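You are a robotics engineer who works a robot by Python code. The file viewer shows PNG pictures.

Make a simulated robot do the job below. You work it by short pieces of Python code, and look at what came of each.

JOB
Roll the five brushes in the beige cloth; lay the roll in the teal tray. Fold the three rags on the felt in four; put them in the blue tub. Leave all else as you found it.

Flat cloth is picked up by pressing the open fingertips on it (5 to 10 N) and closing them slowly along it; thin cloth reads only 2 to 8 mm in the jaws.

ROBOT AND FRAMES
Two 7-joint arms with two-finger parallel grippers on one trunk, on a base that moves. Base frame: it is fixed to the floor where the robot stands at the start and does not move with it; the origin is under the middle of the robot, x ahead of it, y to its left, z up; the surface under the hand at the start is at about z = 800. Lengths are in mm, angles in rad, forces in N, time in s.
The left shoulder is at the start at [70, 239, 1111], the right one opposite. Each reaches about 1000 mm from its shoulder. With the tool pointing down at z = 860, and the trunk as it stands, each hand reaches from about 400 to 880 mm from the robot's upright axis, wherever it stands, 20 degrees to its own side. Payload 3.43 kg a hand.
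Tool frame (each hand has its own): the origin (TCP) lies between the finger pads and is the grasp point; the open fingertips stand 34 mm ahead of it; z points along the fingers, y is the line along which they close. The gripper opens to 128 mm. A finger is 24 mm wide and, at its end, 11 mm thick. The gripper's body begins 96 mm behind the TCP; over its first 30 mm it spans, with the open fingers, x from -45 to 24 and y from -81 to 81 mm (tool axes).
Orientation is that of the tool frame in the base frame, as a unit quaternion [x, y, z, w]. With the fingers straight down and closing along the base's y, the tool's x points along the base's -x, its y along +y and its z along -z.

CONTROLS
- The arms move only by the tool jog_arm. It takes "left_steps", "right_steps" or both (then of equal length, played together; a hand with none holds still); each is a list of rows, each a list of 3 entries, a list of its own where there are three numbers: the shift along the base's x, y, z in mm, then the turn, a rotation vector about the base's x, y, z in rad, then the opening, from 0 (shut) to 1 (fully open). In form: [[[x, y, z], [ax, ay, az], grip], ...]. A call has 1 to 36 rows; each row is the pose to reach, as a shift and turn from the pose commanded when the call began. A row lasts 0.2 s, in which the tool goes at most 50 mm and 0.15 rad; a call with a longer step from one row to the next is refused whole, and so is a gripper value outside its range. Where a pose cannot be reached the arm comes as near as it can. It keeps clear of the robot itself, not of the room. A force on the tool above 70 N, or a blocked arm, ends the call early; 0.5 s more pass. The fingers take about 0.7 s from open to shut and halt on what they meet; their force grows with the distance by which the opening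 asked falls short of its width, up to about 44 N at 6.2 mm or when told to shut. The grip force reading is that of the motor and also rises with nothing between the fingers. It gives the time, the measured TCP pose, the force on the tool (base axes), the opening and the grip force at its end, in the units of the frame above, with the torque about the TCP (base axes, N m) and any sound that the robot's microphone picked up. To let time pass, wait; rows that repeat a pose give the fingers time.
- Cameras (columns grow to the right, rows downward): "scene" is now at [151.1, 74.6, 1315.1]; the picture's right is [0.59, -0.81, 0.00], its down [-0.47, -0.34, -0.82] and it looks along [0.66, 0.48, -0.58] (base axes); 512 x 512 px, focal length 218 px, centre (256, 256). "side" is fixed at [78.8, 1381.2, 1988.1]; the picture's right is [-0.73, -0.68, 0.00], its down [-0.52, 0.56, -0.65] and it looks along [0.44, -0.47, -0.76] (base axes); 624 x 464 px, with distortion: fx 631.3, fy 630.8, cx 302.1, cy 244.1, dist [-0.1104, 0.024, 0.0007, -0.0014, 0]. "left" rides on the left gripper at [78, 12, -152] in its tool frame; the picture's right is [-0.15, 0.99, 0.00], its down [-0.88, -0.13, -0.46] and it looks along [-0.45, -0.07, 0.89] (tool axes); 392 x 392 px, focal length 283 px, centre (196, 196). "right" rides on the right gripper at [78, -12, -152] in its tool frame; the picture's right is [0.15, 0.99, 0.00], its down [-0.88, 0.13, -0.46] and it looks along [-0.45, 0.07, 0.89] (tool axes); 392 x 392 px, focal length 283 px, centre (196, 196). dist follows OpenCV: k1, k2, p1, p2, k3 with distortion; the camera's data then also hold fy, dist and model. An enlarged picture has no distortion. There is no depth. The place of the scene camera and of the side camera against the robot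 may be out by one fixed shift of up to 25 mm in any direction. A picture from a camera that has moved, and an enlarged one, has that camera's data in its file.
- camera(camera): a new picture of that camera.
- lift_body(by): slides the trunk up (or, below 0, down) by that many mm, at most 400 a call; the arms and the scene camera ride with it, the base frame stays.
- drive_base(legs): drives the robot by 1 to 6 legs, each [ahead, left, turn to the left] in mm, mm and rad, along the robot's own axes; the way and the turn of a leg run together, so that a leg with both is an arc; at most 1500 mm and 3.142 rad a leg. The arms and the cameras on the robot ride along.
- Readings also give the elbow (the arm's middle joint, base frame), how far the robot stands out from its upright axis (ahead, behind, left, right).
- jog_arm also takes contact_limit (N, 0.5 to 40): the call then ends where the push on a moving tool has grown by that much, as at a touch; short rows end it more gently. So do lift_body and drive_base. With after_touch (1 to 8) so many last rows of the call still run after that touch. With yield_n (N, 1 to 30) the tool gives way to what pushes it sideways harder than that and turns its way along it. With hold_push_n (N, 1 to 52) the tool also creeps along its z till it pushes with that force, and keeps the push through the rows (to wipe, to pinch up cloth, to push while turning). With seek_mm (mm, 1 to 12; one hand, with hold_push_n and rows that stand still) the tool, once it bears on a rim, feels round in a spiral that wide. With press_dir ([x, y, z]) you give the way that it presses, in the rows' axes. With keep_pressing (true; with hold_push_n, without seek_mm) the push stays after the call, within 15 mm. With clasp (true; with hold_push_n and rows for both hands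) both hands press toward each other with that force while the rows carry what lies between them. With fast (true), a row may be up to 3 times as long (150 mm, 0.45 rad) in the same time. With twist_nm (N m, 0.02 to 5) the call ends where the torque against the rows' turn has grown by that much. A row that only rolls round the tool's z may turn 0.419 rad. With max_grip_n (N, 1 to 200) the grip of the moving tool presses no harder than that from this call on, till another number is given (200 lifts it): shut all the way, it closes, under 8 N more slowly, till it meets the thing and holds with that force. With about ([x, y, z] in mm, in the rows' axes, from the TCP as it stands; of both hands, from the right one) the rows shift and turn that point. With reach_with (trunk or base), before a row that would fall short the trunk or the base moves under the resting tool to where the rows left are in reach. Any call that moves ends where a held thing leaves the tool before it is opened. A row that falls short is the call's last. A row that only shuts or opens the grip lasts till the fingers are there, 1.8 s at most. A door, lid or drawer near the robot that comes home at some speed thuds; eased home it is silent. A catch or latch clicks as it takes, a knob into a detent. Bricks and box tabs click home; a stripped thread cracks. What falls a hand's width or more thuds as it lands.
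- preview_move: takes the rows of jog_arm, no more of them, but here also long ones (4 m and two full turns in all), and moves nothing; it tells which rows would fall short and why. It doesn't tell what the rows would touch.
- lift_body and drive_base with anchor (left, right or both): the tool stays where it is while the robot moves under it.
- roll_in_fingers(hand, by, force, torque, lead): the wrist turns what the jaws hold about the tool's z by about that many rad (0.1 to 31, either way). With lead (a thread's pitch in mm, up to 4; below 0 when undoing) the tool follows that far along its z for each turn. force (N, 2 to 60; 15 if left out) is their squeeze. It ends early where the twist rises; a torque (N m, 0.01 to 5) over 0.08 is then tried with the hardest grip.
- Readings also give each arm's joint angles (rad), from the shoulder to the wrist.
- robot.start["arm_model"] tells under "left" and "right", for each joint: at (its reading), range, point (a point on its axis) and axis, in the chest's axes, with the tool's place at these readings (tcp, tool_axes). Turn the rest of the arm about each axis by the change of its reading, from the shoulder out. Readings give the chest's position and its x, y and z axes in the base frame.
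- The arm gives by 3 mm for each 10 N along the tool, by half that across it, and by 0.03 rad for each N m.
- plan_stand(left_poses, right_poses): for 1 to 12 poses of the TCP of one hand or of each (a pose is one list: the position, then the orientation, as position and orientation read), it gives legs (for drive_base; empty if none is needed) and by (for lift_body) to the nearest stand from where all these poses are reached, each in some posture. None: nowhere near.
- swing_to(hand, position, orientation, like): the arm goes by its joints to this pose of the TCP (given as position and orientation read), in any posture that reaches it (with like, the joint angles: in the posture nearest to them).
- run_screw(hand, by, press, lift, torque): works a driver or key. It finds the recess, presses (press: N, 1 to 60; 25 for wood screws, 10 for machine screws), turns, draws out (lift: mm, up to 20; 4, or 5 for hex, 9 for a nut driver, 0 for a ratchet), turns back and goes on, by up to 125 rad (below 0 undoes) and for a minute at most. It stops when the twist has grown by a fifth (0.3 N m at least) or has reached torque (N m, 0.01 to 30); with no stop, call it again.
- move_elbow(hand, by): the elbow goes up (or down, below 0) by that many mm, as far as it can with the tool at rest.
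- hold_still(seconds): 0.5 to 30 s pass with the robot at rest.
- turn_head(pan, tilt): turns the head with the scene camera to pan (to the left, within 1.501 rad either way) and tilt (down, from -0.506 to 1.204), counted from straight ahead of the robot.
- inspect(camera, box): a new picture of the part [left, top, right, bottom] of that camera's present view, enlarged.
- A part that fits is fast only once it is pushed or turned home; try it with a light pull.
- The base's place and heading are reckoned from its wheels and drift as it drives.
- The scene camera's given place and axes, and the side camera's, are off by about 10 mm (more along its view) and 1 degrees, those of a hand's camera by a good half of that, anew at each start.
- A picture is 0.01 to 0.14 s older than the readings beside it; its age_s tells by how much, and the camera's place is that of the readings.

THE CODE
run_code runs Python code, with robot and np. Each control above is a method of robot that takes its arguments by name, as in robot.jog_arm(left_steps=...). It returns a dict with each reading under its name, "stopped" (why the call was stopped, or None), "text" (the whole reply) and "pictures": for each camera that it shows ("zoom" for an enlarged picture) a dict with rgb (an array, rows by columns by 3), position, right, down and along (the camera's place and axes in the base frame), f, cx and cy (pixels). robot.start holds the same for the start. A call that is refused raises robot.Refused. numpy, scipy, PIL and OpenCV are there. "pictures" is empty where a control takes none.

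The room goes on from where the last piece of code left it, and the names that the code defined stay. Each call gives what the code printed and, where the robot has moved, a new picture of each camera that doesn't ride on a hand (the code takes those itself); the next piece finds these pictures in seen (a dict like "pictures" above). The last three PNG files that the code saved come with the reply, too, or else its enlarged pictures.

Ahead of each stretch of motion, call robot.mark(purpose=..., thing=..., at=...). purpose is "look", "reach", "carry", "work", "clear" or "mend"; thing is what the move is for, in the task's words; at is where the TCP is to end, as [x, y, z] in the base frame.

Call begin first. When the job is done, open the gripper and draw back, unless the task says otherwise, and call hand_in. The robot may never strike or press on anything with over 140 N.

Request:
begin()

```text
The code runs in /workdir/runs/start0.
clock: 0.0
left_position: [225.2, 664.3, 1012.2]
left_orientation: [0.0, 1.0, 0.0, 0.0]
left_contact_force: [0.0, 0.0, 0.0]
left_torque: [0.0, 0.0, 0.0]
left_finger_gap: 128.1
left_gripper_force: 0.1
left_joint angles: [1.033, 2.178, -0.97, 2.018, 1.897, -1.567, -0.072]
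left_elbow: [-112.0, 607.0, 1241.0]
right_position: [658.0, 109.5, 987.5]
right_orientation: [0.001, 1.0, -0.001, -0.001]
right_contact_force: [0.0, 0.0, 0.0]
right_torque: [0.0, 0.0, 0.0]
right_finger_gap: 128.1
right_gripper_force: 0.0
right_joint angles: [1.705, -0.052, -1.459, 1.091, -1.499, 1.724, -1.984]
right_elbow: [492.0, -184.0, 1172.0]
trunk travel left (down, up): [-591.0, 349.0]
robot x, y, heading: [2.8, 0.6, 0.001]
stands out: [710.0, 300.0, 740.0, 300.0]
chest position: [2.9, 2.9, 1110.5]
chest axes: [[1.0, 0.0, -0.0026], [0.0, 1.0, -0.0026], [0.0026, 0.0026, 1.0]]
head pan, tilt: [0.63, 0.611]
at 0 s; pictures: scene, side
```

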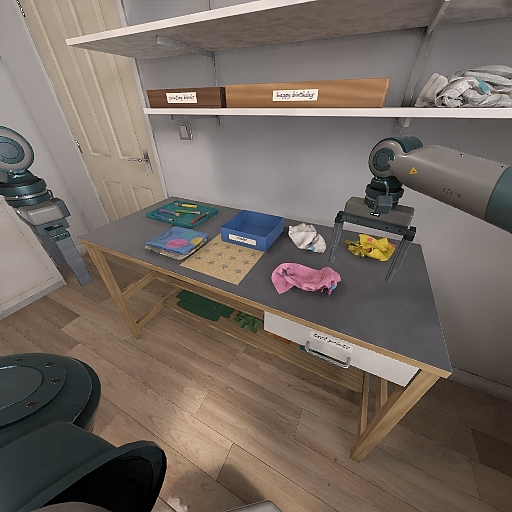

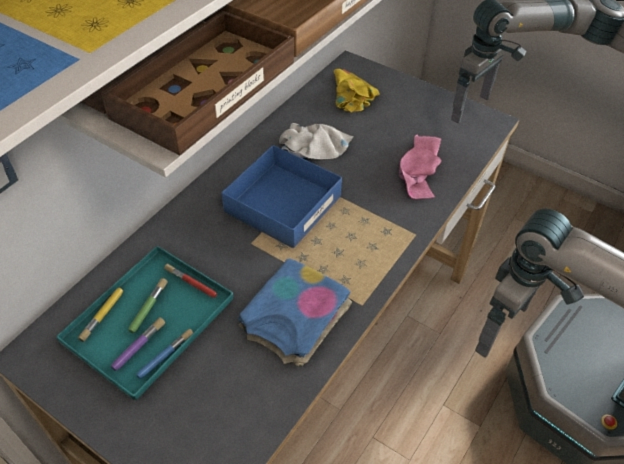

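```python
import numpy as np, json
from PIL import Image
print({k:(v if k not in('pictures','text') else None) for k,v in robot.start.items()})
for k,p in robot.start['pictures'].items():
    print(k,{a:b for a,b in p.items() if a!='rgb'})
r=robot.inspect(camera='side',box=[210,230,390,390])
Image.fromarray(r['pictures']['zoom']['rgb']).save('a.png')
print({a:b for a,b in r['pictures']['zoom'].items() if a!='rgb'}, r['pictures']['zoom']['rgb'].shape)
r=robot.inspect(camera='side',box=[40,230,250,410])
Image.fromarray(r['pictures']['zoom']['rgb']).save('b.png')
r=robot.inspect(camera='side',box=[260,50,470,220])
Image.fromarray(r['pictures']['zoom']['rgb']).save('c.png')
```

```text
{'stopped': None, 'text': None, 'clock': 0.0, 'left_position': [225.2, 664.3, 1012.2], 'left_orientation': [0.0, 1.0, 0.0, 0.0], 'left_contact_force': [0.0, 0.0, 0.0], 'left_torque': [0.0, 0.0, 0.0], 'left_finger_gap': 128.1, 'left_gripper_force': 0.1, 'left_joint angles': [1.033, 2.178, -0.97, 2.018, 1.897, -1.567, -0.072], 'left_elbow': [-112.0, 607.0, 1241.0], 'right_position': [658.0, 109.5, 987.5], 'right_orientation': [0.001, 1.0, -0.001, -0.001], 'right_contact_force': [0.0, 0.0, 0.0], 'right_torque': [0.0, 0.0, 0.0], 'right_finger_gap': 128.1, 'right_gripper_force': 0.0, 'right_joint angles': [1.705, -0.052, -1.459, 1.091, -1.499, 1.724, -1.984], 'right_elbow': [492.0, -184.0, 1172.0], 'trunk travel left (down, up)': [-591.0, 349.0], 'robot x, y, heading': [2.8, 0.6, 0.001], 'stands out': [710.0, 300.0, 740.0, 300.0], 'chest position': [2.9, 2.9, 1110.5], 'chest axes': [[1.0, 0.0, -0.0026], [0.0, 1.0, -0.0026], [0.0026, 0.0026, 1.0]], 'head pan, tilt': [0.63, 0.611], 'pictures': None, 'arm_model': {'left': {'at': [1.03306, 2.17835, -0.97023, 2.0169, 1.89787, -1.56713, -0.07103], 'range':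 [[-1.15192, 2.96706], [-0.40143, 2.56563], [-2.56563, 2.56563], [0.03491, 2.51327], [-2.86234, 2.86234], [-2.00713, 2.00713], [-3.00197, 3.00197]], 'point': [[67.1, 160.4, 1.0], [67.1, 236.6, 1.1], [4.0, 342.0, 38.8], [-114.9, 603.3, 131.4], [-9.7, 641.7, 142.2], [218.7, 657.9, 142.6], [218.9, 658.2, 87.6]], 'axis': [[0.0, -1.0, -0.0026], [0.51, -0.0022, 0.8602], [0.4911, -0.8202, -0.2933], [-0.0216, 0.3251, -0.9454], [-0.9975, -0.0706, -0.0015], [0.0707, -0.9975, -0.0048], [-0.0048, -0.0051, 1.0]], 'slides': [False, False, False, False, False, False, False], 'tcp': [219.8, 659.1, -93.4], 'tool_axes': [[-1.0, 0.0004, -0.0048], [0.0004, 1.0, 0.0051], [0.0048, 0.0051, -1.0]]}, 'right': {'at': [1.70554, -0.05288, -1.4591, 1.09101, -1.49889, 1.72369, -1.98374], 'range': [[-1.15192, 2.96706], [-0.40143, 2.56563], [-2.56563, 2.56563], [0.03491, 2.51327], [-2.86234, 2.86234], [-2.00713, 2.00713], [-3.00197, 3.00197]], 'point': [[67.1, -166.2, 0.1], [67.1, -242.3, -0.1], [194.2, -235.6, 17.5], [488.6, -187.4, 62.0], [561.0, -103.5, 81.3], [651.9, 103.5, 117.3], [652.1, 103.7, 62.3]], 'axis': [[0.0, -1.0, -0.0026], [0.137, 0.0026, -0.9906], [0.9892, 0.0525, 0.137], [-0.1303, -0.1139, 0.9849], [0.397, 0.9043, 0.1571], [-0.9155, 0.4022, -0.0018], [0.0035, 0.0037, -1.0]], 'slides': [False, False, False, False, False, False, False], 'tcp': [652.7, 104.4, -118.7], 'tool_axes': [[-1.0, 0.001, -0.0035], [0.001, 1.0, 0.0037], [0.0035, 0.0037, -1.0]]}}}
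scene {'position': array([ 151.1,   74.6, 1315.1]), 'right': array([ 5.892e-01, -8.080e-01,  5.000e-04]), 'down': array([-0.466 , -0.3404, -0.8167]), 'along': array([ 0.66  ,  0.4809, -0.5771]), 'f': 217.6, 'cx': 256.0, 'cy': 256.0, 'age_s': 0.025}
right {'position': array([ 581.8,   97.6, 1139. ]), 'right': array([-1.479e-01,  9.890e-01, -6.000e-04]), 'down': array([0.8814, 0.1321, 0.4537]), 'along': array([ 0.4488,  0.0665, -0.8911]), 'f': 283.4, 'cx': 196.0, 'cy': 196.0, 'age_s': 0.024}
left {'position': array([ 148.6,  675.8, 1165.5]), 'right': array([1.445e-01, 9.895e-01, 3.000e-04]), 'down': array([ 0.8811, -0.1287,  0.4551]), 'along': array([ 0.4503, -0.0656, -0.8904]), 'f': 283.4, 'cx': 196.0, 'cy': 196.0, 'age_s': 0.034}
side {'position': array([  78.8, 1381.2, 1988.1]), 'right': array([-0.7288, -0.6848,  0.    ]), 'down': array([-0.5217,  0.5552, -0.6478]), 'along': array([ 0.4436, -0.4721, -0.7618]), 'f': 631.3, 'cx': 302.1, 'cy': 244.1, 'fy': 630.8, 'dist': array([-0.1104,  0.024 ,  0.0007, -0.0014,  0.    ]), 'model': 'radial', 'age_s': 0.102}
{'position': array([  78.8, 1381.2, 1988.1]), 'right': array([-0.7288, -0.6848,  0.    ]), 'down': array([-0.5217,  0.5552, -0.6478]), 'along': array([ 0.4436, -0.4721, -0.7618]), 'f': 1793.8, 'cx': 317.7, 'cy': 40.1, 'age_s': 0.102} (458, 624, 3)
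at 0 s; pictures: a.png, b.png, c.png
```

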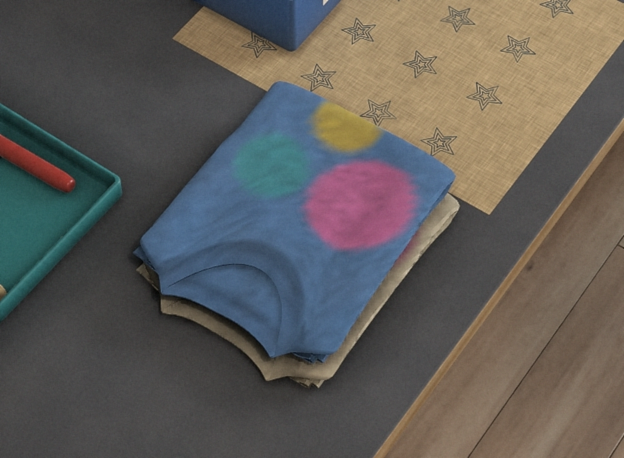

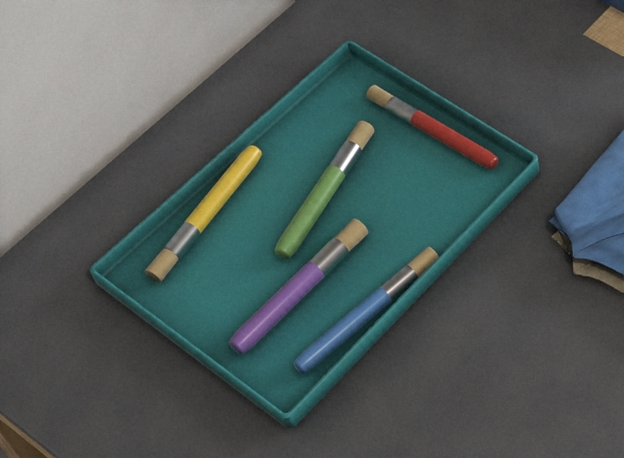

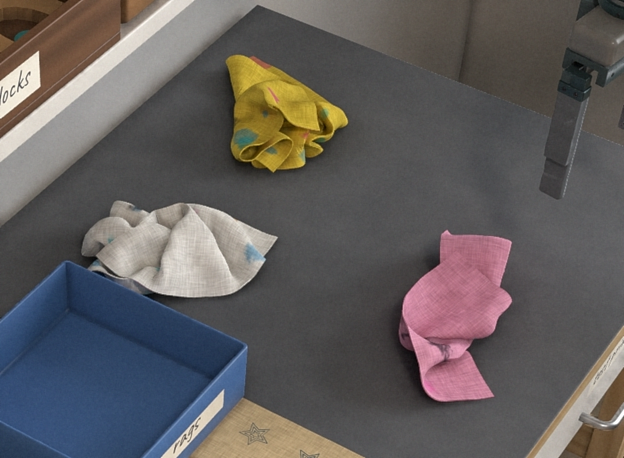

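```python
import cv2
def ray(p,u,v):
    if 'dist' in p and p.get('dist') is not None:
        K=np.array([[p['f'],0,p['cx']],[0,p.get('fy',p['f']),p['cy']],[0,0,1]])
        q=cv2.undistortPoints(np.array([[[u,v]]],float),K,np.array(p['dist']))[0,0]
        x,y=q
    else:
        x=(u-p['cx'])/p['f']; y=(v-p['cy'])/p.get('fy',p['f'])
    d=np.array(p['along'])+x*np.array(p['right'])+y*np.array(p['down'])
    return d/np.linalg.norm(d)
def bp(p,u,v,z=800):
    d=ray(p,u,v); o=np.array(p['position'],float)
    return o+d*(z-o[2])/d[2]
def proj(p,P):
    P=np.atleast_2d(np.array(P,float))-np.array(p['position'])
    x=P@np.array(p['right']);y=P@np.array(p['down']);z=P@np.array(p['along'])
    x=x/z;y=y/z
    if 'dist' in p and p.get('dist') is not None:
        k1,k2,p1,p2,k3=p['dist'];r2=x*x+y*y
        rad=1+k1*r2+k2*r2**2+k3*r2**3
        x,y=x*rad+2*p1*x*y+p2*(r2+2*x*x), y*rad+p1*(r2+2*y*y)+2*p2*x*y
    return np.stack([x*p['f']+p['cx'],y*p.get('fy',p['f'])+p['cy']],-1)
def tri(obs):
    A=np.zeros((3,3));b=np.zeros(3)
    for p,u,v in obs:
        d=ray(p,u,v);M=np.eye(3)-np.outer(d,d);A+=M;b+=M@np.array(p['position'])
    P=np.linalg.solve(A,b)
    return P,[np.linalg.norm(np.cross(ray(p,u,v),P-np.array(p['position']))) for p,u,v in obs]
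def zoom(cam,box,name=None):
    r=robot.inspect(camera=cam,box=box);p=r['pictures']['zoom']
    if name: Image.fromarray(p['rgb']).save(name)
    return p
def ortho(p,x0,x1,y0,y1,z=800,s=1.0,name=None,grid=50):
    # top view: image up = +x, image left = +y
    W=int((y1-y0)*s);H=int((x1-x0)*s)
    uu,vv=np.meshgrid(np.arange(W),np.arange(H))
    X=x1-(vv+.5)/s;Y=y1-(uu+.5)/s
    P=np.stack([X,Y,np.full_like(X,z)],-1).reshape(-1,3)
    q=proj(p,P).reshape(H,W,2).astype(np.float32)
    im=cv2.remap(p['rgb'],q[...,0]-.5,q[...,1]-.5,cv2.INTER_CUBIC)
    im=np.ascontiguousarray(im)
    if grid:
        ov=im.copy()
        for x in range(int(np.ceil(x0/grid))*grid,int(x1)+1,grid):
            v=int((x1-x)*s);cv2.line(ov,(0,v),(W,v),(255,255,255),1)
        for y in range(int(np.ceil(y0/grid))*grid,int(y1)+1,grid):
            u=int((y1-y)*s);cv2.line(ov,(u,0),(u,H),(255,255,255),1)
        im=cv2.addWeighted(ov,.22,im,.78,0)
        for x in range(int(np.ceil(x0/grid))*grid,int(x1)+1,grid):
            v=int((x1-x)*s);cv2.putText(im,str(x),(2,v-2),0,.38,(255,255,0),1,cv2.LINE_AA)
        for y in range(int(np.ceil(y0/grid))*grid,int(y1)+1,grid):
            u=int((y1-y)*s);cv2.putText(im,str(y),(u+2,H-4),0,.38,(0,255,255),1,cv2.LINE_AA)
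    if name: Image.fromarray(im).save(name)
    return im
S0=robot.start['pictures']
z1=zoom('side',[215,135,425,315],'a.png')
z2=zoom('scene',[135,185,295,305],'b.png')
ortho(S0['side'],350,1100,-150,1400,800,0.9,'c.png',100);
```

```text
at 0 s; pictures: a.png, b.png, c.png
```

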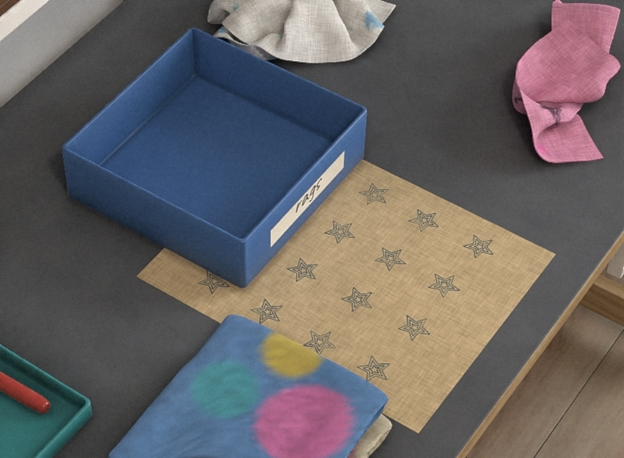

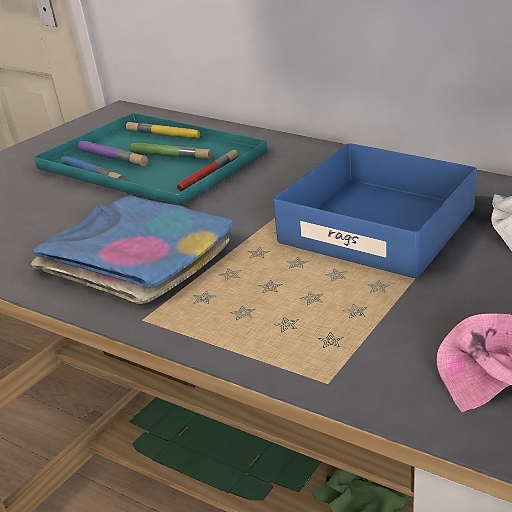

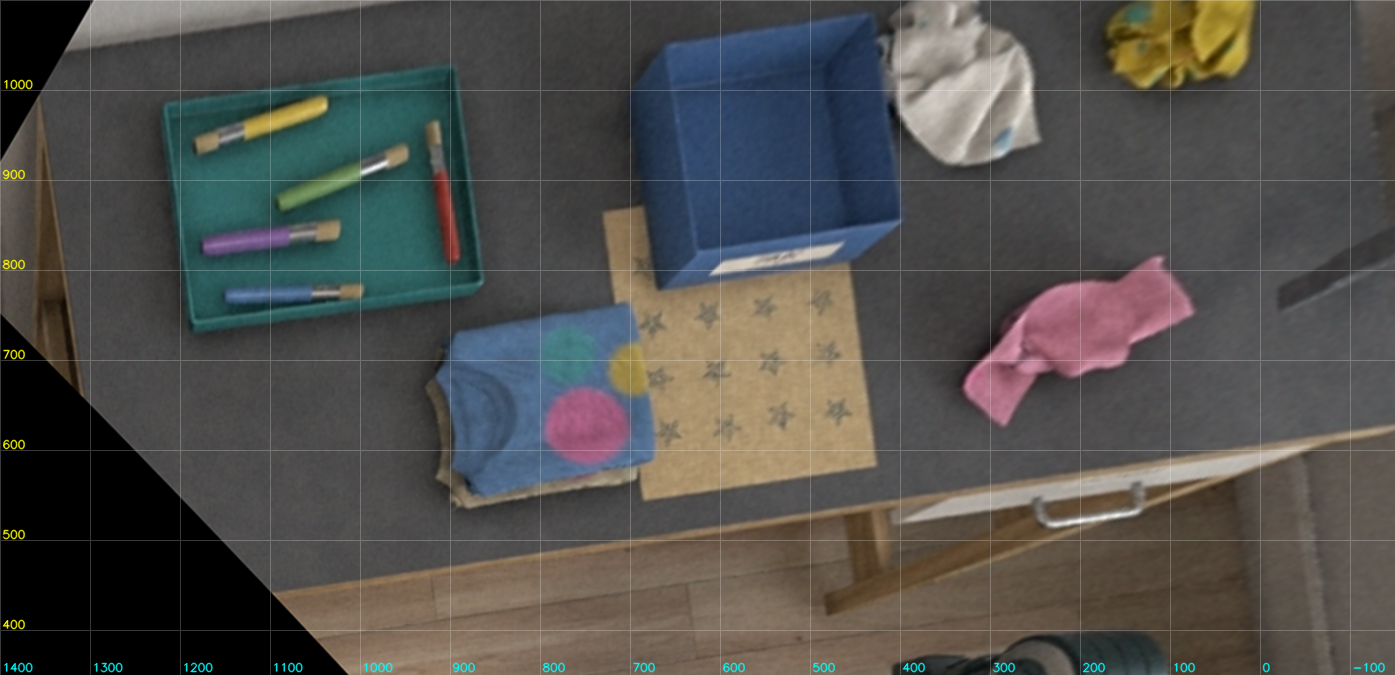

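```python
pr=robot.camera(camera='right')['pictures']['right']
Image.fromarray(cv2.resize(pr['rgb'],None,fx=2,fy=2,interpolation=cv2.INTER_CUBIC)).save('a.png')
zs=zoom('scene',[60,0,512,400],'b.png')
zt=zoom('scene',[70,170,470,400])
print(zt['rgb'].shape)
ortho(zt,350,1300,-250,1400,800,0.8,'c.png',100);
```

```text
(512, 512, 3)
at 0 s; pictures: a.png, b.png, c.png
```

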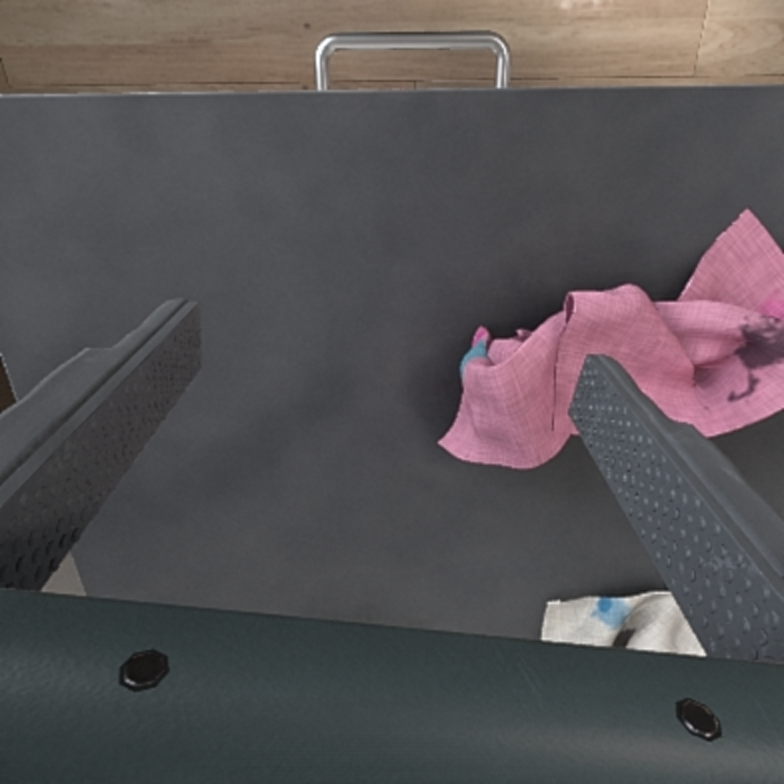

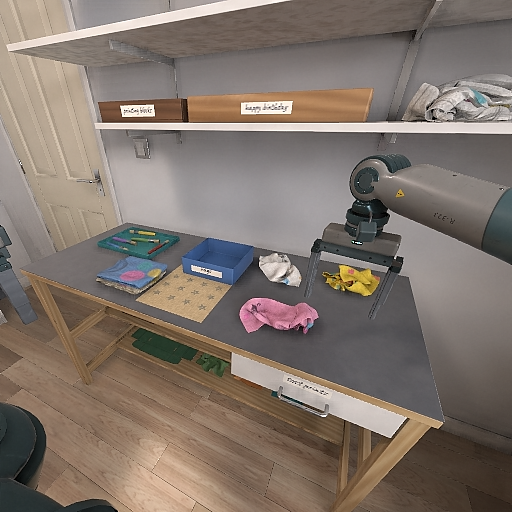

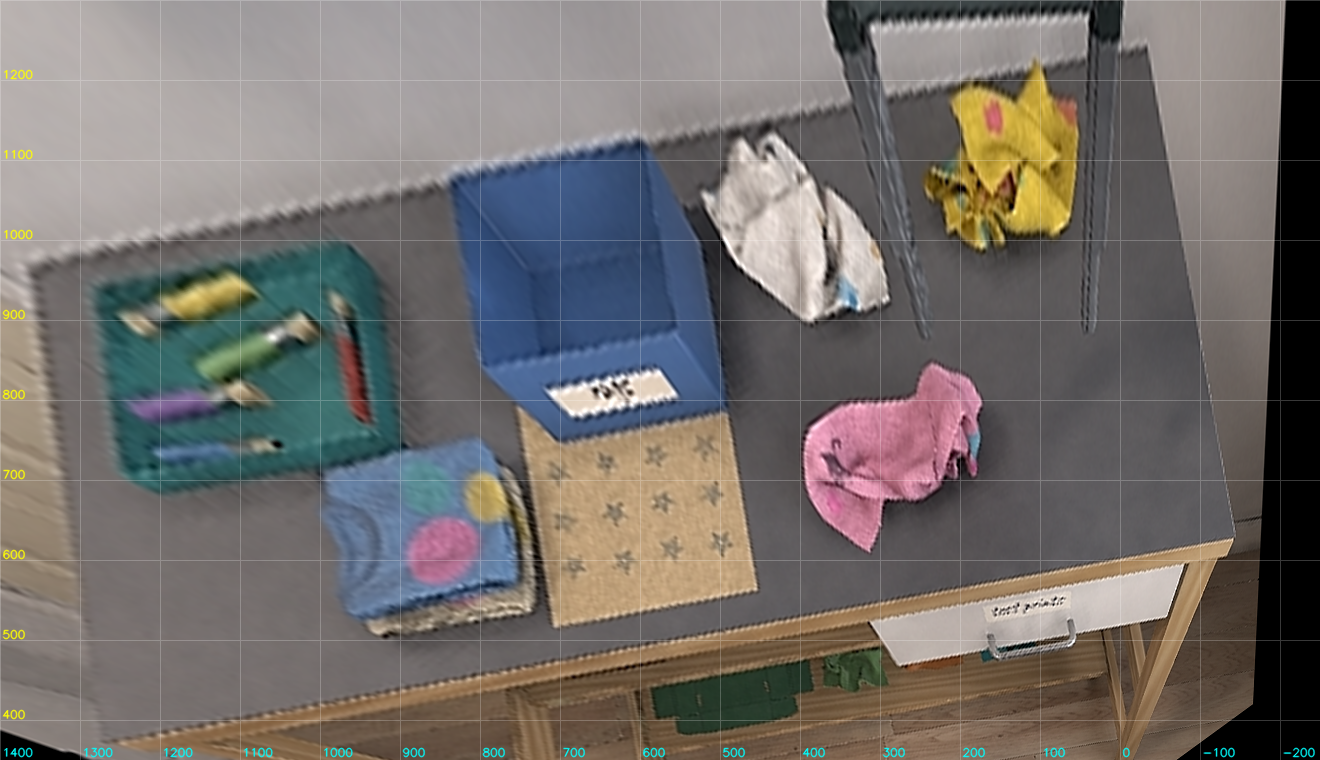

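```python
def show(p,name,k=1.0,ticks=50,marks=None):
    im=p['rgb'] if isinstance(p,dict) else p
    im=cv2.resize(im,None,fx=k,fy=k,interpolation=cv2.INTER_CUBIC) if k!=1 else im.copy()
    im=np.ascontiguousarray(im)
    if marks is not None:
        for q in proj(p,marks):
            cv2.drawMarker(im,(int(round(q[0]*k)),int(round(q[1]*k))),(255,0,0),cv2.MARKER_CROSS,12,1)
    Image.fromarray(im).save(name);return im
def tile(ims,name,cols=2):
    h=max(i.shape[0] for i in ims);w=max(i.shape[1] for i in ims)
    rows=(len(ims)+cols-1)//cols
    o=np.zeros((h*rows,w*cols,3),np.uint8)
    for n,i in enumerate(ims):
        o[(n//cols)*h:(n//cols)*h+i.shape[0],(n%cols)*w:(n%cols)*w+i.shape[1]]=i
    Image.fromarray(o).save(name)
tips=[[658,109.5+69.5,953.5],[658,109.5-69.5,953.5],[225.2,664.3+69.5,978.2],[225.2,664.3-69.5,978.2]]
zA=zoom('side',[400,40,560,160]); zB=zoom('side',[440,260,600,380])
zC=zoom('scene',[300,190,440,330]); zD=zoom('scene',[10,190,150,330])
tile([show(zA,'t.png',marks=tips),show(zB,'t.png',marks=tips),show(zC,'t.png',marks=tips),show(zD,'t.png',marks=tips)],'a.png')
```

```text
at 0 s; pictures: t.png, a.png
```

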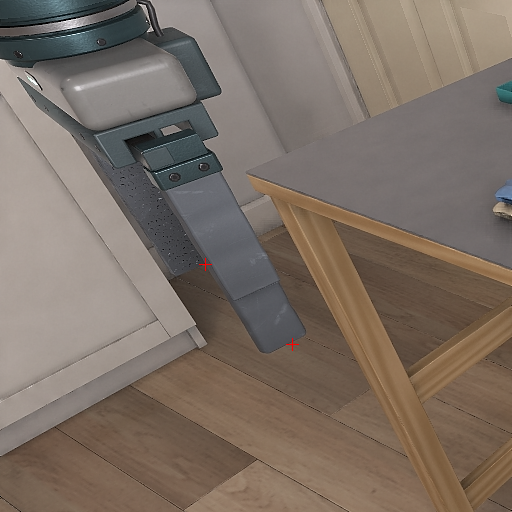

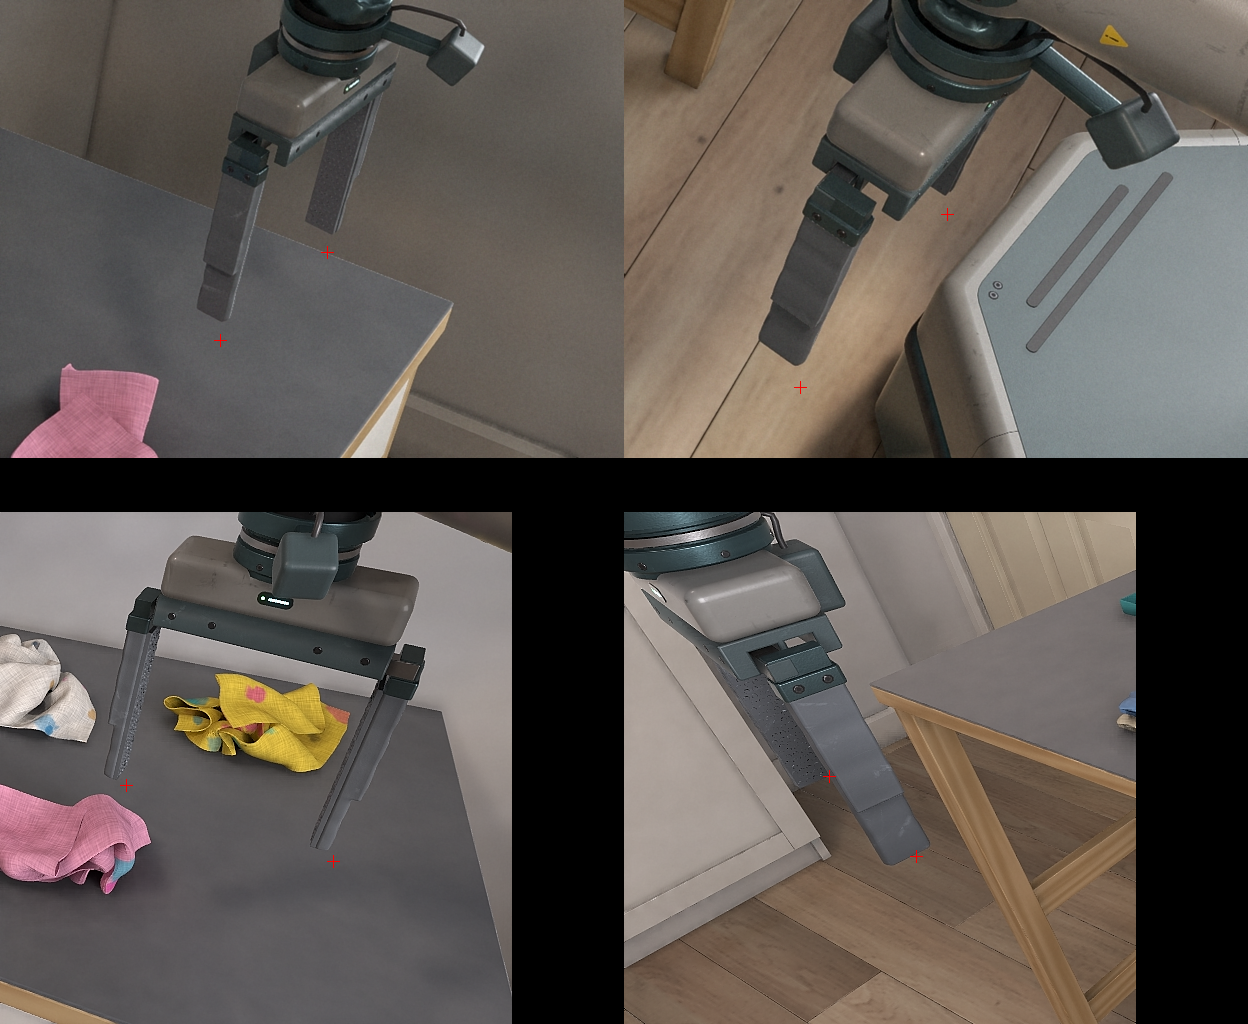

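```python
for u,v in [(0,95.5),(392,91),(783,86)]:
    print(bp(pr,u/2,v/2,800))
print('pink corners',bp(pr,439/2,444/2,803),bp(pr,748/2,209/2,803),'white',bp(pr,546/2,601/2,803))
zE=zoom('side',[240,185,425,315]); zF=zoom('scene',[172,222,272,300])
zG=zoom('side',[380,95,540,215]); zH=zoom('scene',[260,215,360,315])
tile([zE['rgb'],zF['rgb'],zG['rgb'],zH['rgb']],'a.png')
zI=zoom('scene',[380,300,480,400]); zJ=zoom('scene',[60,185,190,290])
zK=zoom('side',[270,20,430,140]); zL=zoom('side',[0,300,200,464])
tile([zK['rgb'],zI['rgb'],zL['rgb'],zJ['rgb']],'b.png')
```

```text
[ 608.85242591 -108.74060432  800.        ]
[576.02976502  96.50640079 800.        ]
[543.29860099 299.67547221 800.        ]
pink corners [786.43863326 161.13105248 803.        ] [604.89114912 306.4030936  803.        ] white [922.27999913 275.78192116 803.        ]
at 0 s; pictures: a.png, b.png
```

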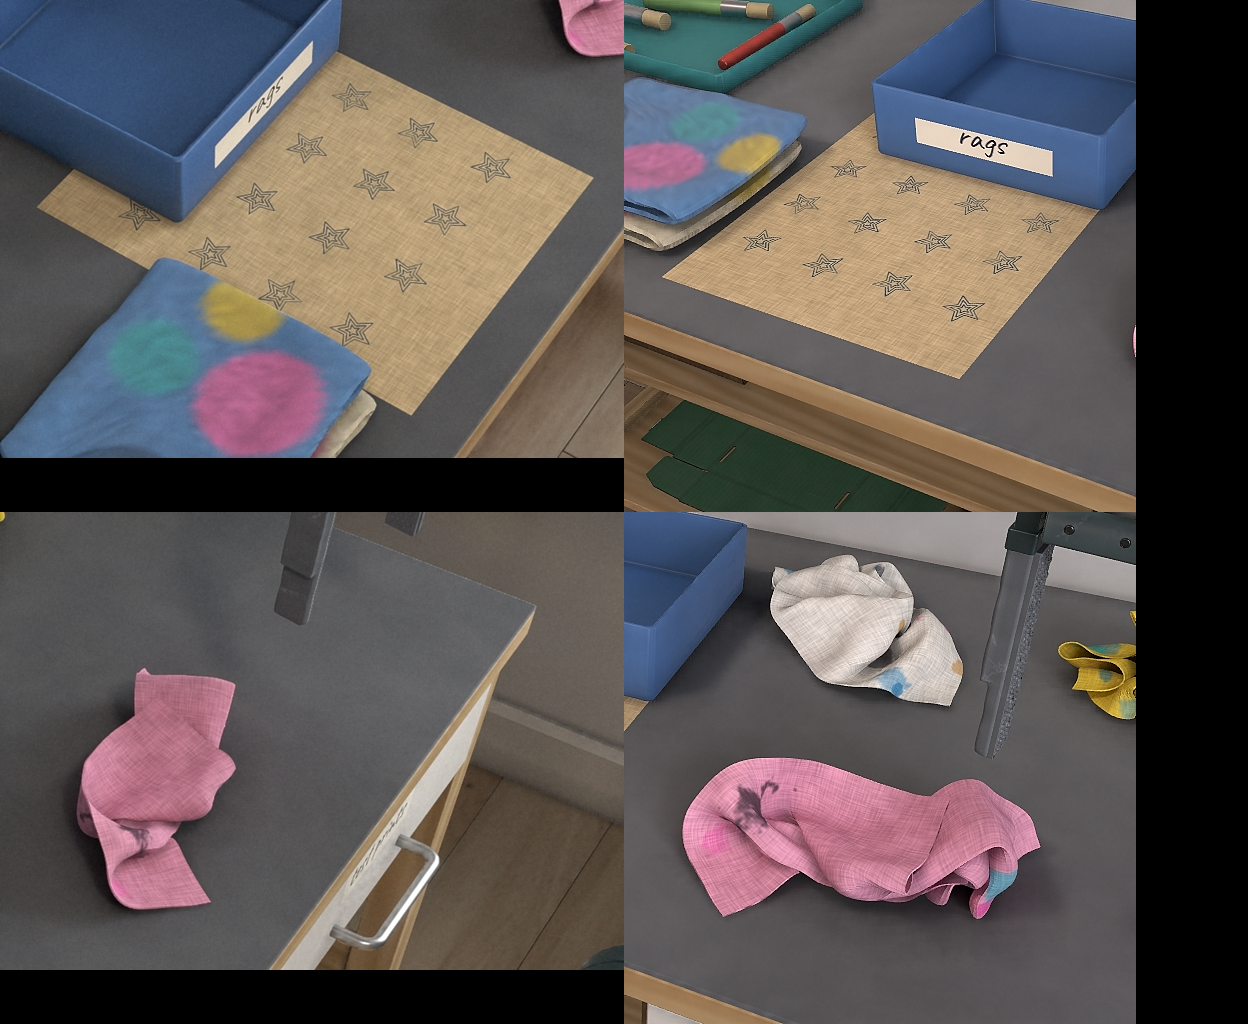

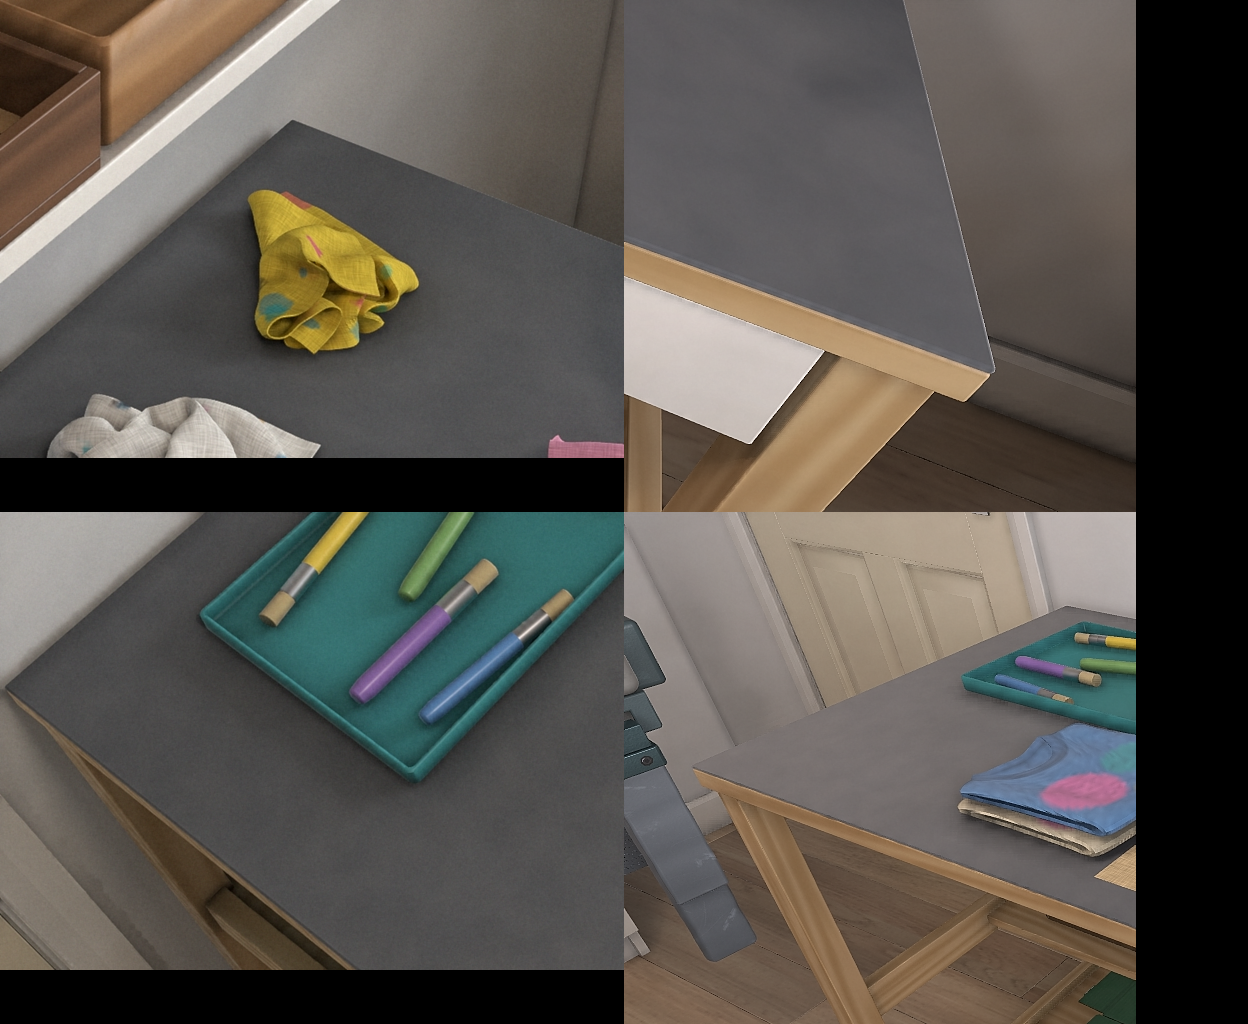

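```python
a=zoom('side',[240,205,344,282]); b=zoom('scene',[200,215,286,301])
c=zoom('side',[0,0,300,200]); d=zoom('scene',[390,40,512,140])
tile([a['rgb'],b['rgb'],c['rgb'],d['rgb']],'a.png')
e=zoom('scene',[150,270,320,380]); f=zoom('scene',[60,0,260,160])
tile([e['rgb'],f['rgb']],'b.png')
```

```text
at 0 s; pictures: a.png, b.png
```

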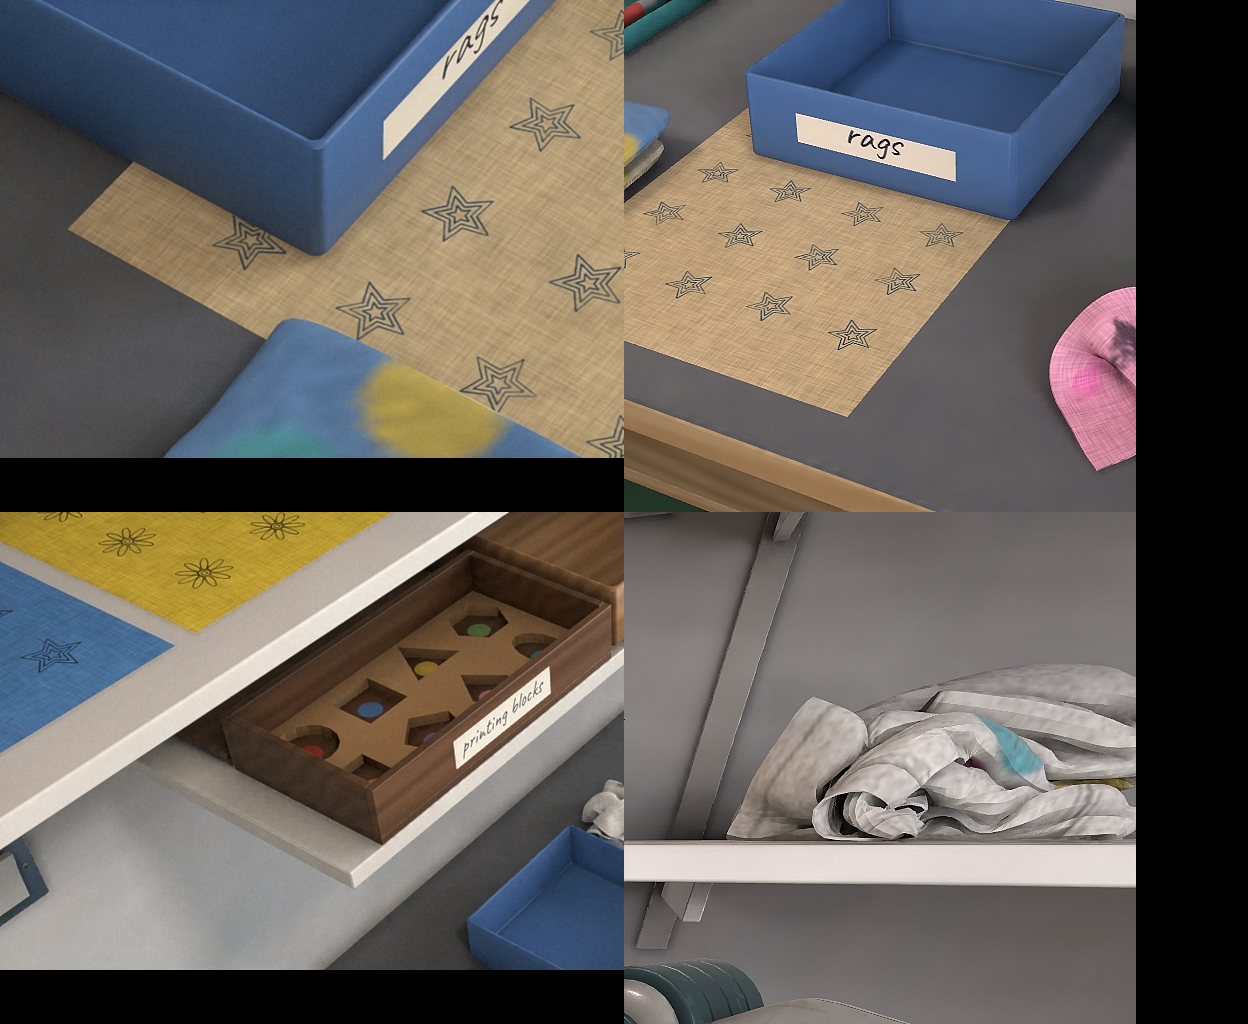

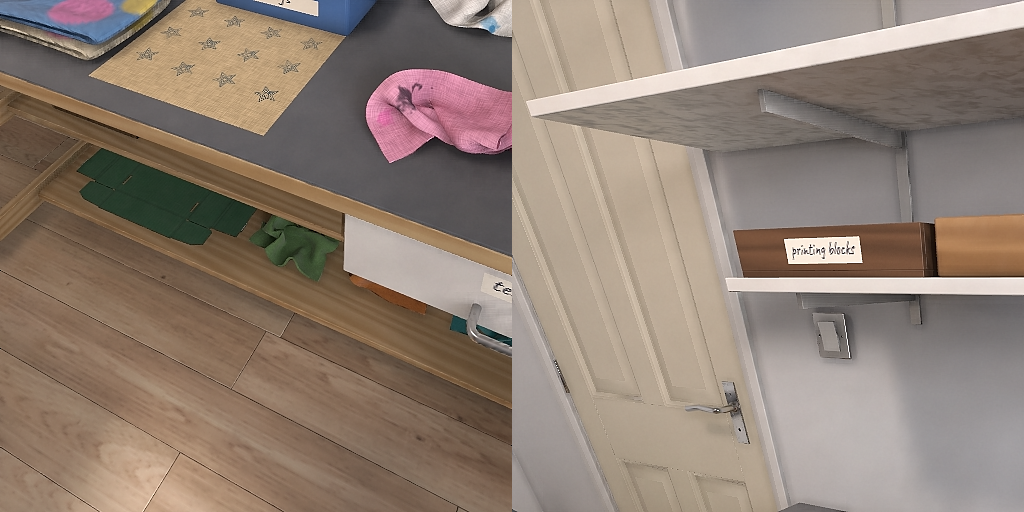

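```python
from scipy.optimize import least_squares
from scipy.spatial.transform import Rotation as Rot
np.set_printoptions(precision=1,suppress=True,linewidth=150)
def corr(p,d):
    # d: 3 shift (camera axes), 3 rot (camera axes)
    R=np.stack([p['right'],p['down'],p['along']],1)
    U,_,Vt=np.linalg.svd(R);R=U@Vt
    R2=R@Rot.from_rotvec(d[3:6]).as_matrix()
    q=dict(p);q['position']=np.array(p['position'])+R@d[:3]
    q['right'],q['down'],q['along']=R2[:,0],R2[:,1],R2[:,2]
    return q
obs=[] # (cam, pic, u,v, key)
def add(cam,p,u,v,key): obs.append((cam,p,u,v,key))
E=[(593,177.5),(412,415),(492,167),(445,219),(405,275),(352,330),(418,132),(374,183),(329,237),(279,294),(352,98),(307,147),(257,199),(210,253)]
F=[(959,378.5),(662.5,276),(963,308),(892,283),(822,265),(761,241),(1002,262),(933,241),(866,223),(802,203),(1041,223),(973,204),(910,185),(849,169)]
for i,(e_,f_) in enumerate(zip(E,F)):
    add('side',zE,*e_,'c%d'%i);add('scene',zF,f_[0]-624,f_[1],'c%d'%i)
add('side',zG,210,391,'pk');add('scene',zH,99,404,'pk');add('right',pr,374,104.5,'pk')
add('side',zK,321,444,'wh');add('scene',zH,327,194,'wh');add('right',pr,273,300.5,'wh')
add('side',zG,535,94,'tFR');add('scene',zI,370,371,'tFR')
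add('side',zK,293,121,'tBR');add('scene',zC,442,199,'tBR')
add('side',zL,6,176,'tBL');add('scene',zJ,441,94,'tBL')
add('scene',zJ,69,256,'tFL')
known={'k1':[658,184.5,953.5],'k2':[225.2,739.3,978.2],'k3':[658,45.5,953.5],'k4':[646,179,953.5],'k5':[646,40,953.5],'k6':[225.2,589.3,978.2]}
add('side',zA,210,317,'k1');add('side',zB,154.5,353.5,'k2');add('side',zA,319,228,'k3')
add('scene',zC,111,266,'k4');add('scene',zC,320,337,'k5');add('scene',zD,285,343,'k6')
keys=sorted({o[4] for o in obs if o[4] not in known})
x0=[0]*18+[800]
for k in keys:
    o=[o for o in obs if o[4]==k][0];x0+=list(bp(o[1],o[2],o[3]))
cams=['side','scene','right']
def res(x):
    r=[]
    for cam,p,u,v,k in obs:
        P=known[k] if k in known else x[19+3*keys.index(k):22+3*keys.index(k)]
        q=corr(p,x[6*cams.index(cam):6*cams.index(cam)+6])
        r+=list((proj(q,P)[0]-[u,v])/(2.5 if k in known else 1.2))
    for i,k in enumerate(keys):
        r.append((x[21+3*i]-x[18])/(0.7 if k[0] in 'ct' else 5))
    r+=list(x[0:3]/20)+list(x[3:6]/.015)+list(x[6:9]/20)+list(x[9:12]/.015)+list(x[12:15]/4)+list(x[15:18]/.007)+[(x[18]-800)/4]
    return np.array(r)
sol=least_squares(res,np.array(x0,float),x_scale='jac');x=sol.x
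CAL={c:x[6*i:6*i+6].copy() for i,c in enumerate(cams)};CAL['left']=np.zeros(6)
for c in cams: print(c,CAL[c][:3],np.degrees(CAL[c][3:]))
print('z',x[18],'rms',np.sqrt(np.mean(sol.fun**2)))
PT={k:x[19+3*i:22+3*i] for i,k in enumerate(keys)}
for k in keys: print(k,PT[k])
print(np.round(sol.fun[:2*len(obs)].reshape(-1,2).T,1))
```

```text
side [-1.9 14.1 -5.2] [-0.4  0.3 -0.6]
scene [-0.1 14.1 -1.2] [0.7 0.6 0.9]
right [-0.1 -1.2  3.7] [ 0.2 -0.1 -0. ]
z 799.7662786662165 rms 0.31905597019332166
c0 [561.4 444.7 799.7]
c1 [521.9 700.7 799.8]
c10 [742.8 507.7 799.6]
c11 [733.6 569.7 799.8]
c12 [726.4 632.6 799.6]
c13 [716.1 693.5 799.7]
c2 [621.4 489.4 800. ]
c3 [614.7 552.2 799.8]
c4 [602.  612.1 799.7]
c5 [597.4 674.9 799.6]
c6 [683.1 500.7 799.8]
c7 [674.1 562.2 799.9]
c8 [663.7 623.7 799.8]
c9 [654.8 687.3 799.9]
pk [604.8 304.8 800.1]
tBL [1000.9 1375.7  799.8]
tBR [1223.1  -51.   799.8]
tFL [ 388.9 1271.6  799.8]
tFR [ 611.9 -146.8  799.7]
wh [914.7 272.1 803. ]
[[ 0.  -0.2 -0.3 -0.5 -0.2  0.1 -0.1  0.   0.2  0.2  0.1 -0.   0.1  0.3 -0.   0.3  0.3  0.5  0.1  0.5  0.  -0.5 -0.   0.   0.  -0.3  0.  -0.2 -0.
  -0.5 -0.1 -0.1  0.3  0.2  0.2  0.2 -0.1 -0.1  0.   0.2 -0.  -0.  -0.2 -0.2  0.1 -0.4 -0. ]
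 [-0.3  0.  -0.5  0.6  0.2  0.3  0.   0.1  0.3 -0.4 -0.  -0.3  0.4 -0.2  0.3  0.   0.6 -0.5  0.5 -0.2 -0.6  0.1  0.   0.1 -0.4  0.  -0.2 -0.1 -0.5
   0.4  0.3  0.2 -0.2 -0.6  0.5 -0.3 -0.2  0.4  0.1  0.1 -0.  -0.7  0.   0.1  0.2  0.4  0.2]]
at 0 s; pictures: none, as the robot has not moved
```

```python
TH=np.radians(8.87); O=np.array([611.9,-146.8,0.])
def Rz(a): return Rot.from_rotvec([0,0,a]).as_matrix()
def T2B(P): return np.array(P,float)@Rz(TH).T+O
def B2T(P): return (np.array(P,float)-O)@Rz(TH)
def toT(p):
    q=dict(p);q['position']=B2T(p['position'])
    for k in('right','down','along'): q[k]=np.array(p[k])@Rz(TH)
    return q
def C(p,cam): return toT(corr(p,CAL[cam]))
for k in ['tFR','tBR','tBL','tFL','c0','c1']: print(k,B2T(PT[k]))
print('robot',B2T([2.8,.6,0]))
sd=C(S0['side'],'side'); sc=C(S0['scene'],'scene')
# shelves
cT=C(c,'side');fT=C(f,'scene')
print('low shelf corner top',tri([(cT,354,875-512),(fT,725-512,278)]))
print('low shelf corner bot',tri([(cT,354,887-512),(fT,728-512,291)]))
print('upper shelf scene', bp(fT,527-512,102,1600))
z1T=C(z1,'side');z2T=C(z2,'scene')
for n,a_,b_ in [('tub FL',(246,239),(274,197)),('tub FR',(367,107),(420,233)),('tub BR',(192,28),(478,168)),('tub BL',(63,148),(350,143)),('tub FL bot',(244,287),(278,242))]:
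    print(n,tri([(z1T,*a_),(z2T,*b_)]))
zt1=C(zoom('side',[40,230,250,410]),'side');zt2=C(zoom('scene',[140,190,226,245]),'scene')
tile([zt1['rgb'],zt2['rgb']],'a.png')
ortho(sd,-50,680,-50,1480,800,0.9,'c.png',100);
```

```text
tFR [ -0.    0.  799.7]
tBR [618.7   0.4 799.8]
tBL [ 619.1 1444.3  799.8]
tFL [  -1.6 1435.8  799.8]
c0 [ 41.4 592.2 799.7]
c1 [ 41.7 851.3 799.8]
robot [-579.1  239.6    0. ]
Traceback (most recent call last):
  File "code8", line 15, in <module>
    cT=C(c,'side');fT=C(f,'scene')
  File "code8", line 10, in C
    def C(p,cam): return toT(corr(p,CAL[cam]))
                             ~~~~^^^^^^^^^^^^
  File "code7", line 7, in corr
    R=np.stack([p['right'],p['down'],p['along']],1)
                ~^^^^^^^^^
TypeError: string indices must be integers, not 'str'
at 0 s; pictures: none, as the robot has not moved
```

```python
cT=C(zoom('side',[0,0,300,200]),'side');fT=C(zoom('scene',[60,0,260,160]),'scene')
print('low shelf corner top',tri([(cT,354,875-512),(fT,725-512,278)]))
print('low shelf corner bot',tri([(cT,354,887-512),(fT,728-512,291)]))
z1T=C(z1,'side');z2T=C(z2,'scene')
for n,a_,b_ in [('tub FL',(246,239),(274,197)),('tub FR',(367,107),(420,233)),('tub BR',(192,28),(478,168)),('tub BL',(63,148),(350,143)),('tub FL bot',(244,287),(278,242))]:
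    print(n,tri([(z1T,*a_),(z2T,*b_)]))
# upper shelf front edge: side edge points + scene corner
for z in (1500,1550,1600,1650):
    print(z,bp(fT,527-512,102,z),bp(cT,250,690-512,z))
zt1=C(zoom('side',[40,230,250,410]),'side');zt2=C(zoom('scene',[138,170,226,258]),'scene')
tile([zt1['rgb'],zt2['rgb']],'a.png')
ortho(sd,-50,680,-50,1480,800,0.9,'c.png',100);
```

```text
low shelf corner top (array([ 287.1, 1125. , 1297.4]), [np.float64(1.2808243244417457), np.float64(1.280824324441692)])
low shelf corner bot (array([ 288.9, 1126. , 1282.1]), [np.float64(0.25726558965716045), np.float64(0.25726558965680596)])
tub FL (array([265. , 803. , 872.7]), [np.float64(0.8181233538252582), np.float64(0.8181233538255005)])
tub FR (array([268.3, 586.8, 869.1]), [np.float64(0.12262539102200364), np.float64(0.12262539102215593)])
tub BR (array([484.2, 589.4, 866.9]), [np.float64(0.8453490812108311), np.float64(0.8453490812109109)])
tub BL (array([482.4, 805. , 868. ]), [np.float64(1.2674006420162987), np.float64(1.267400642016152)])
tub FL bot (array([266. , 804.3, 802. ]), [np.float64(0.2627787509179305), np.float64(0.26277875091790825)])
1500 [ 229.4 1356.5 1500. ] [ 284.2 1178.6 1500. ]
1550 [ 397.6 1630.  1550. ] [ 224.  1222.7 1550. ]
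1600 [ 565.9 1903.5 1600. ] [ 163.7 1266.8 1600. ]
1650 [ 734.1 2177.  1650. ] [ 103.5 1311.  1650. ]
at 0 s; pictures: a.png, c.png
```

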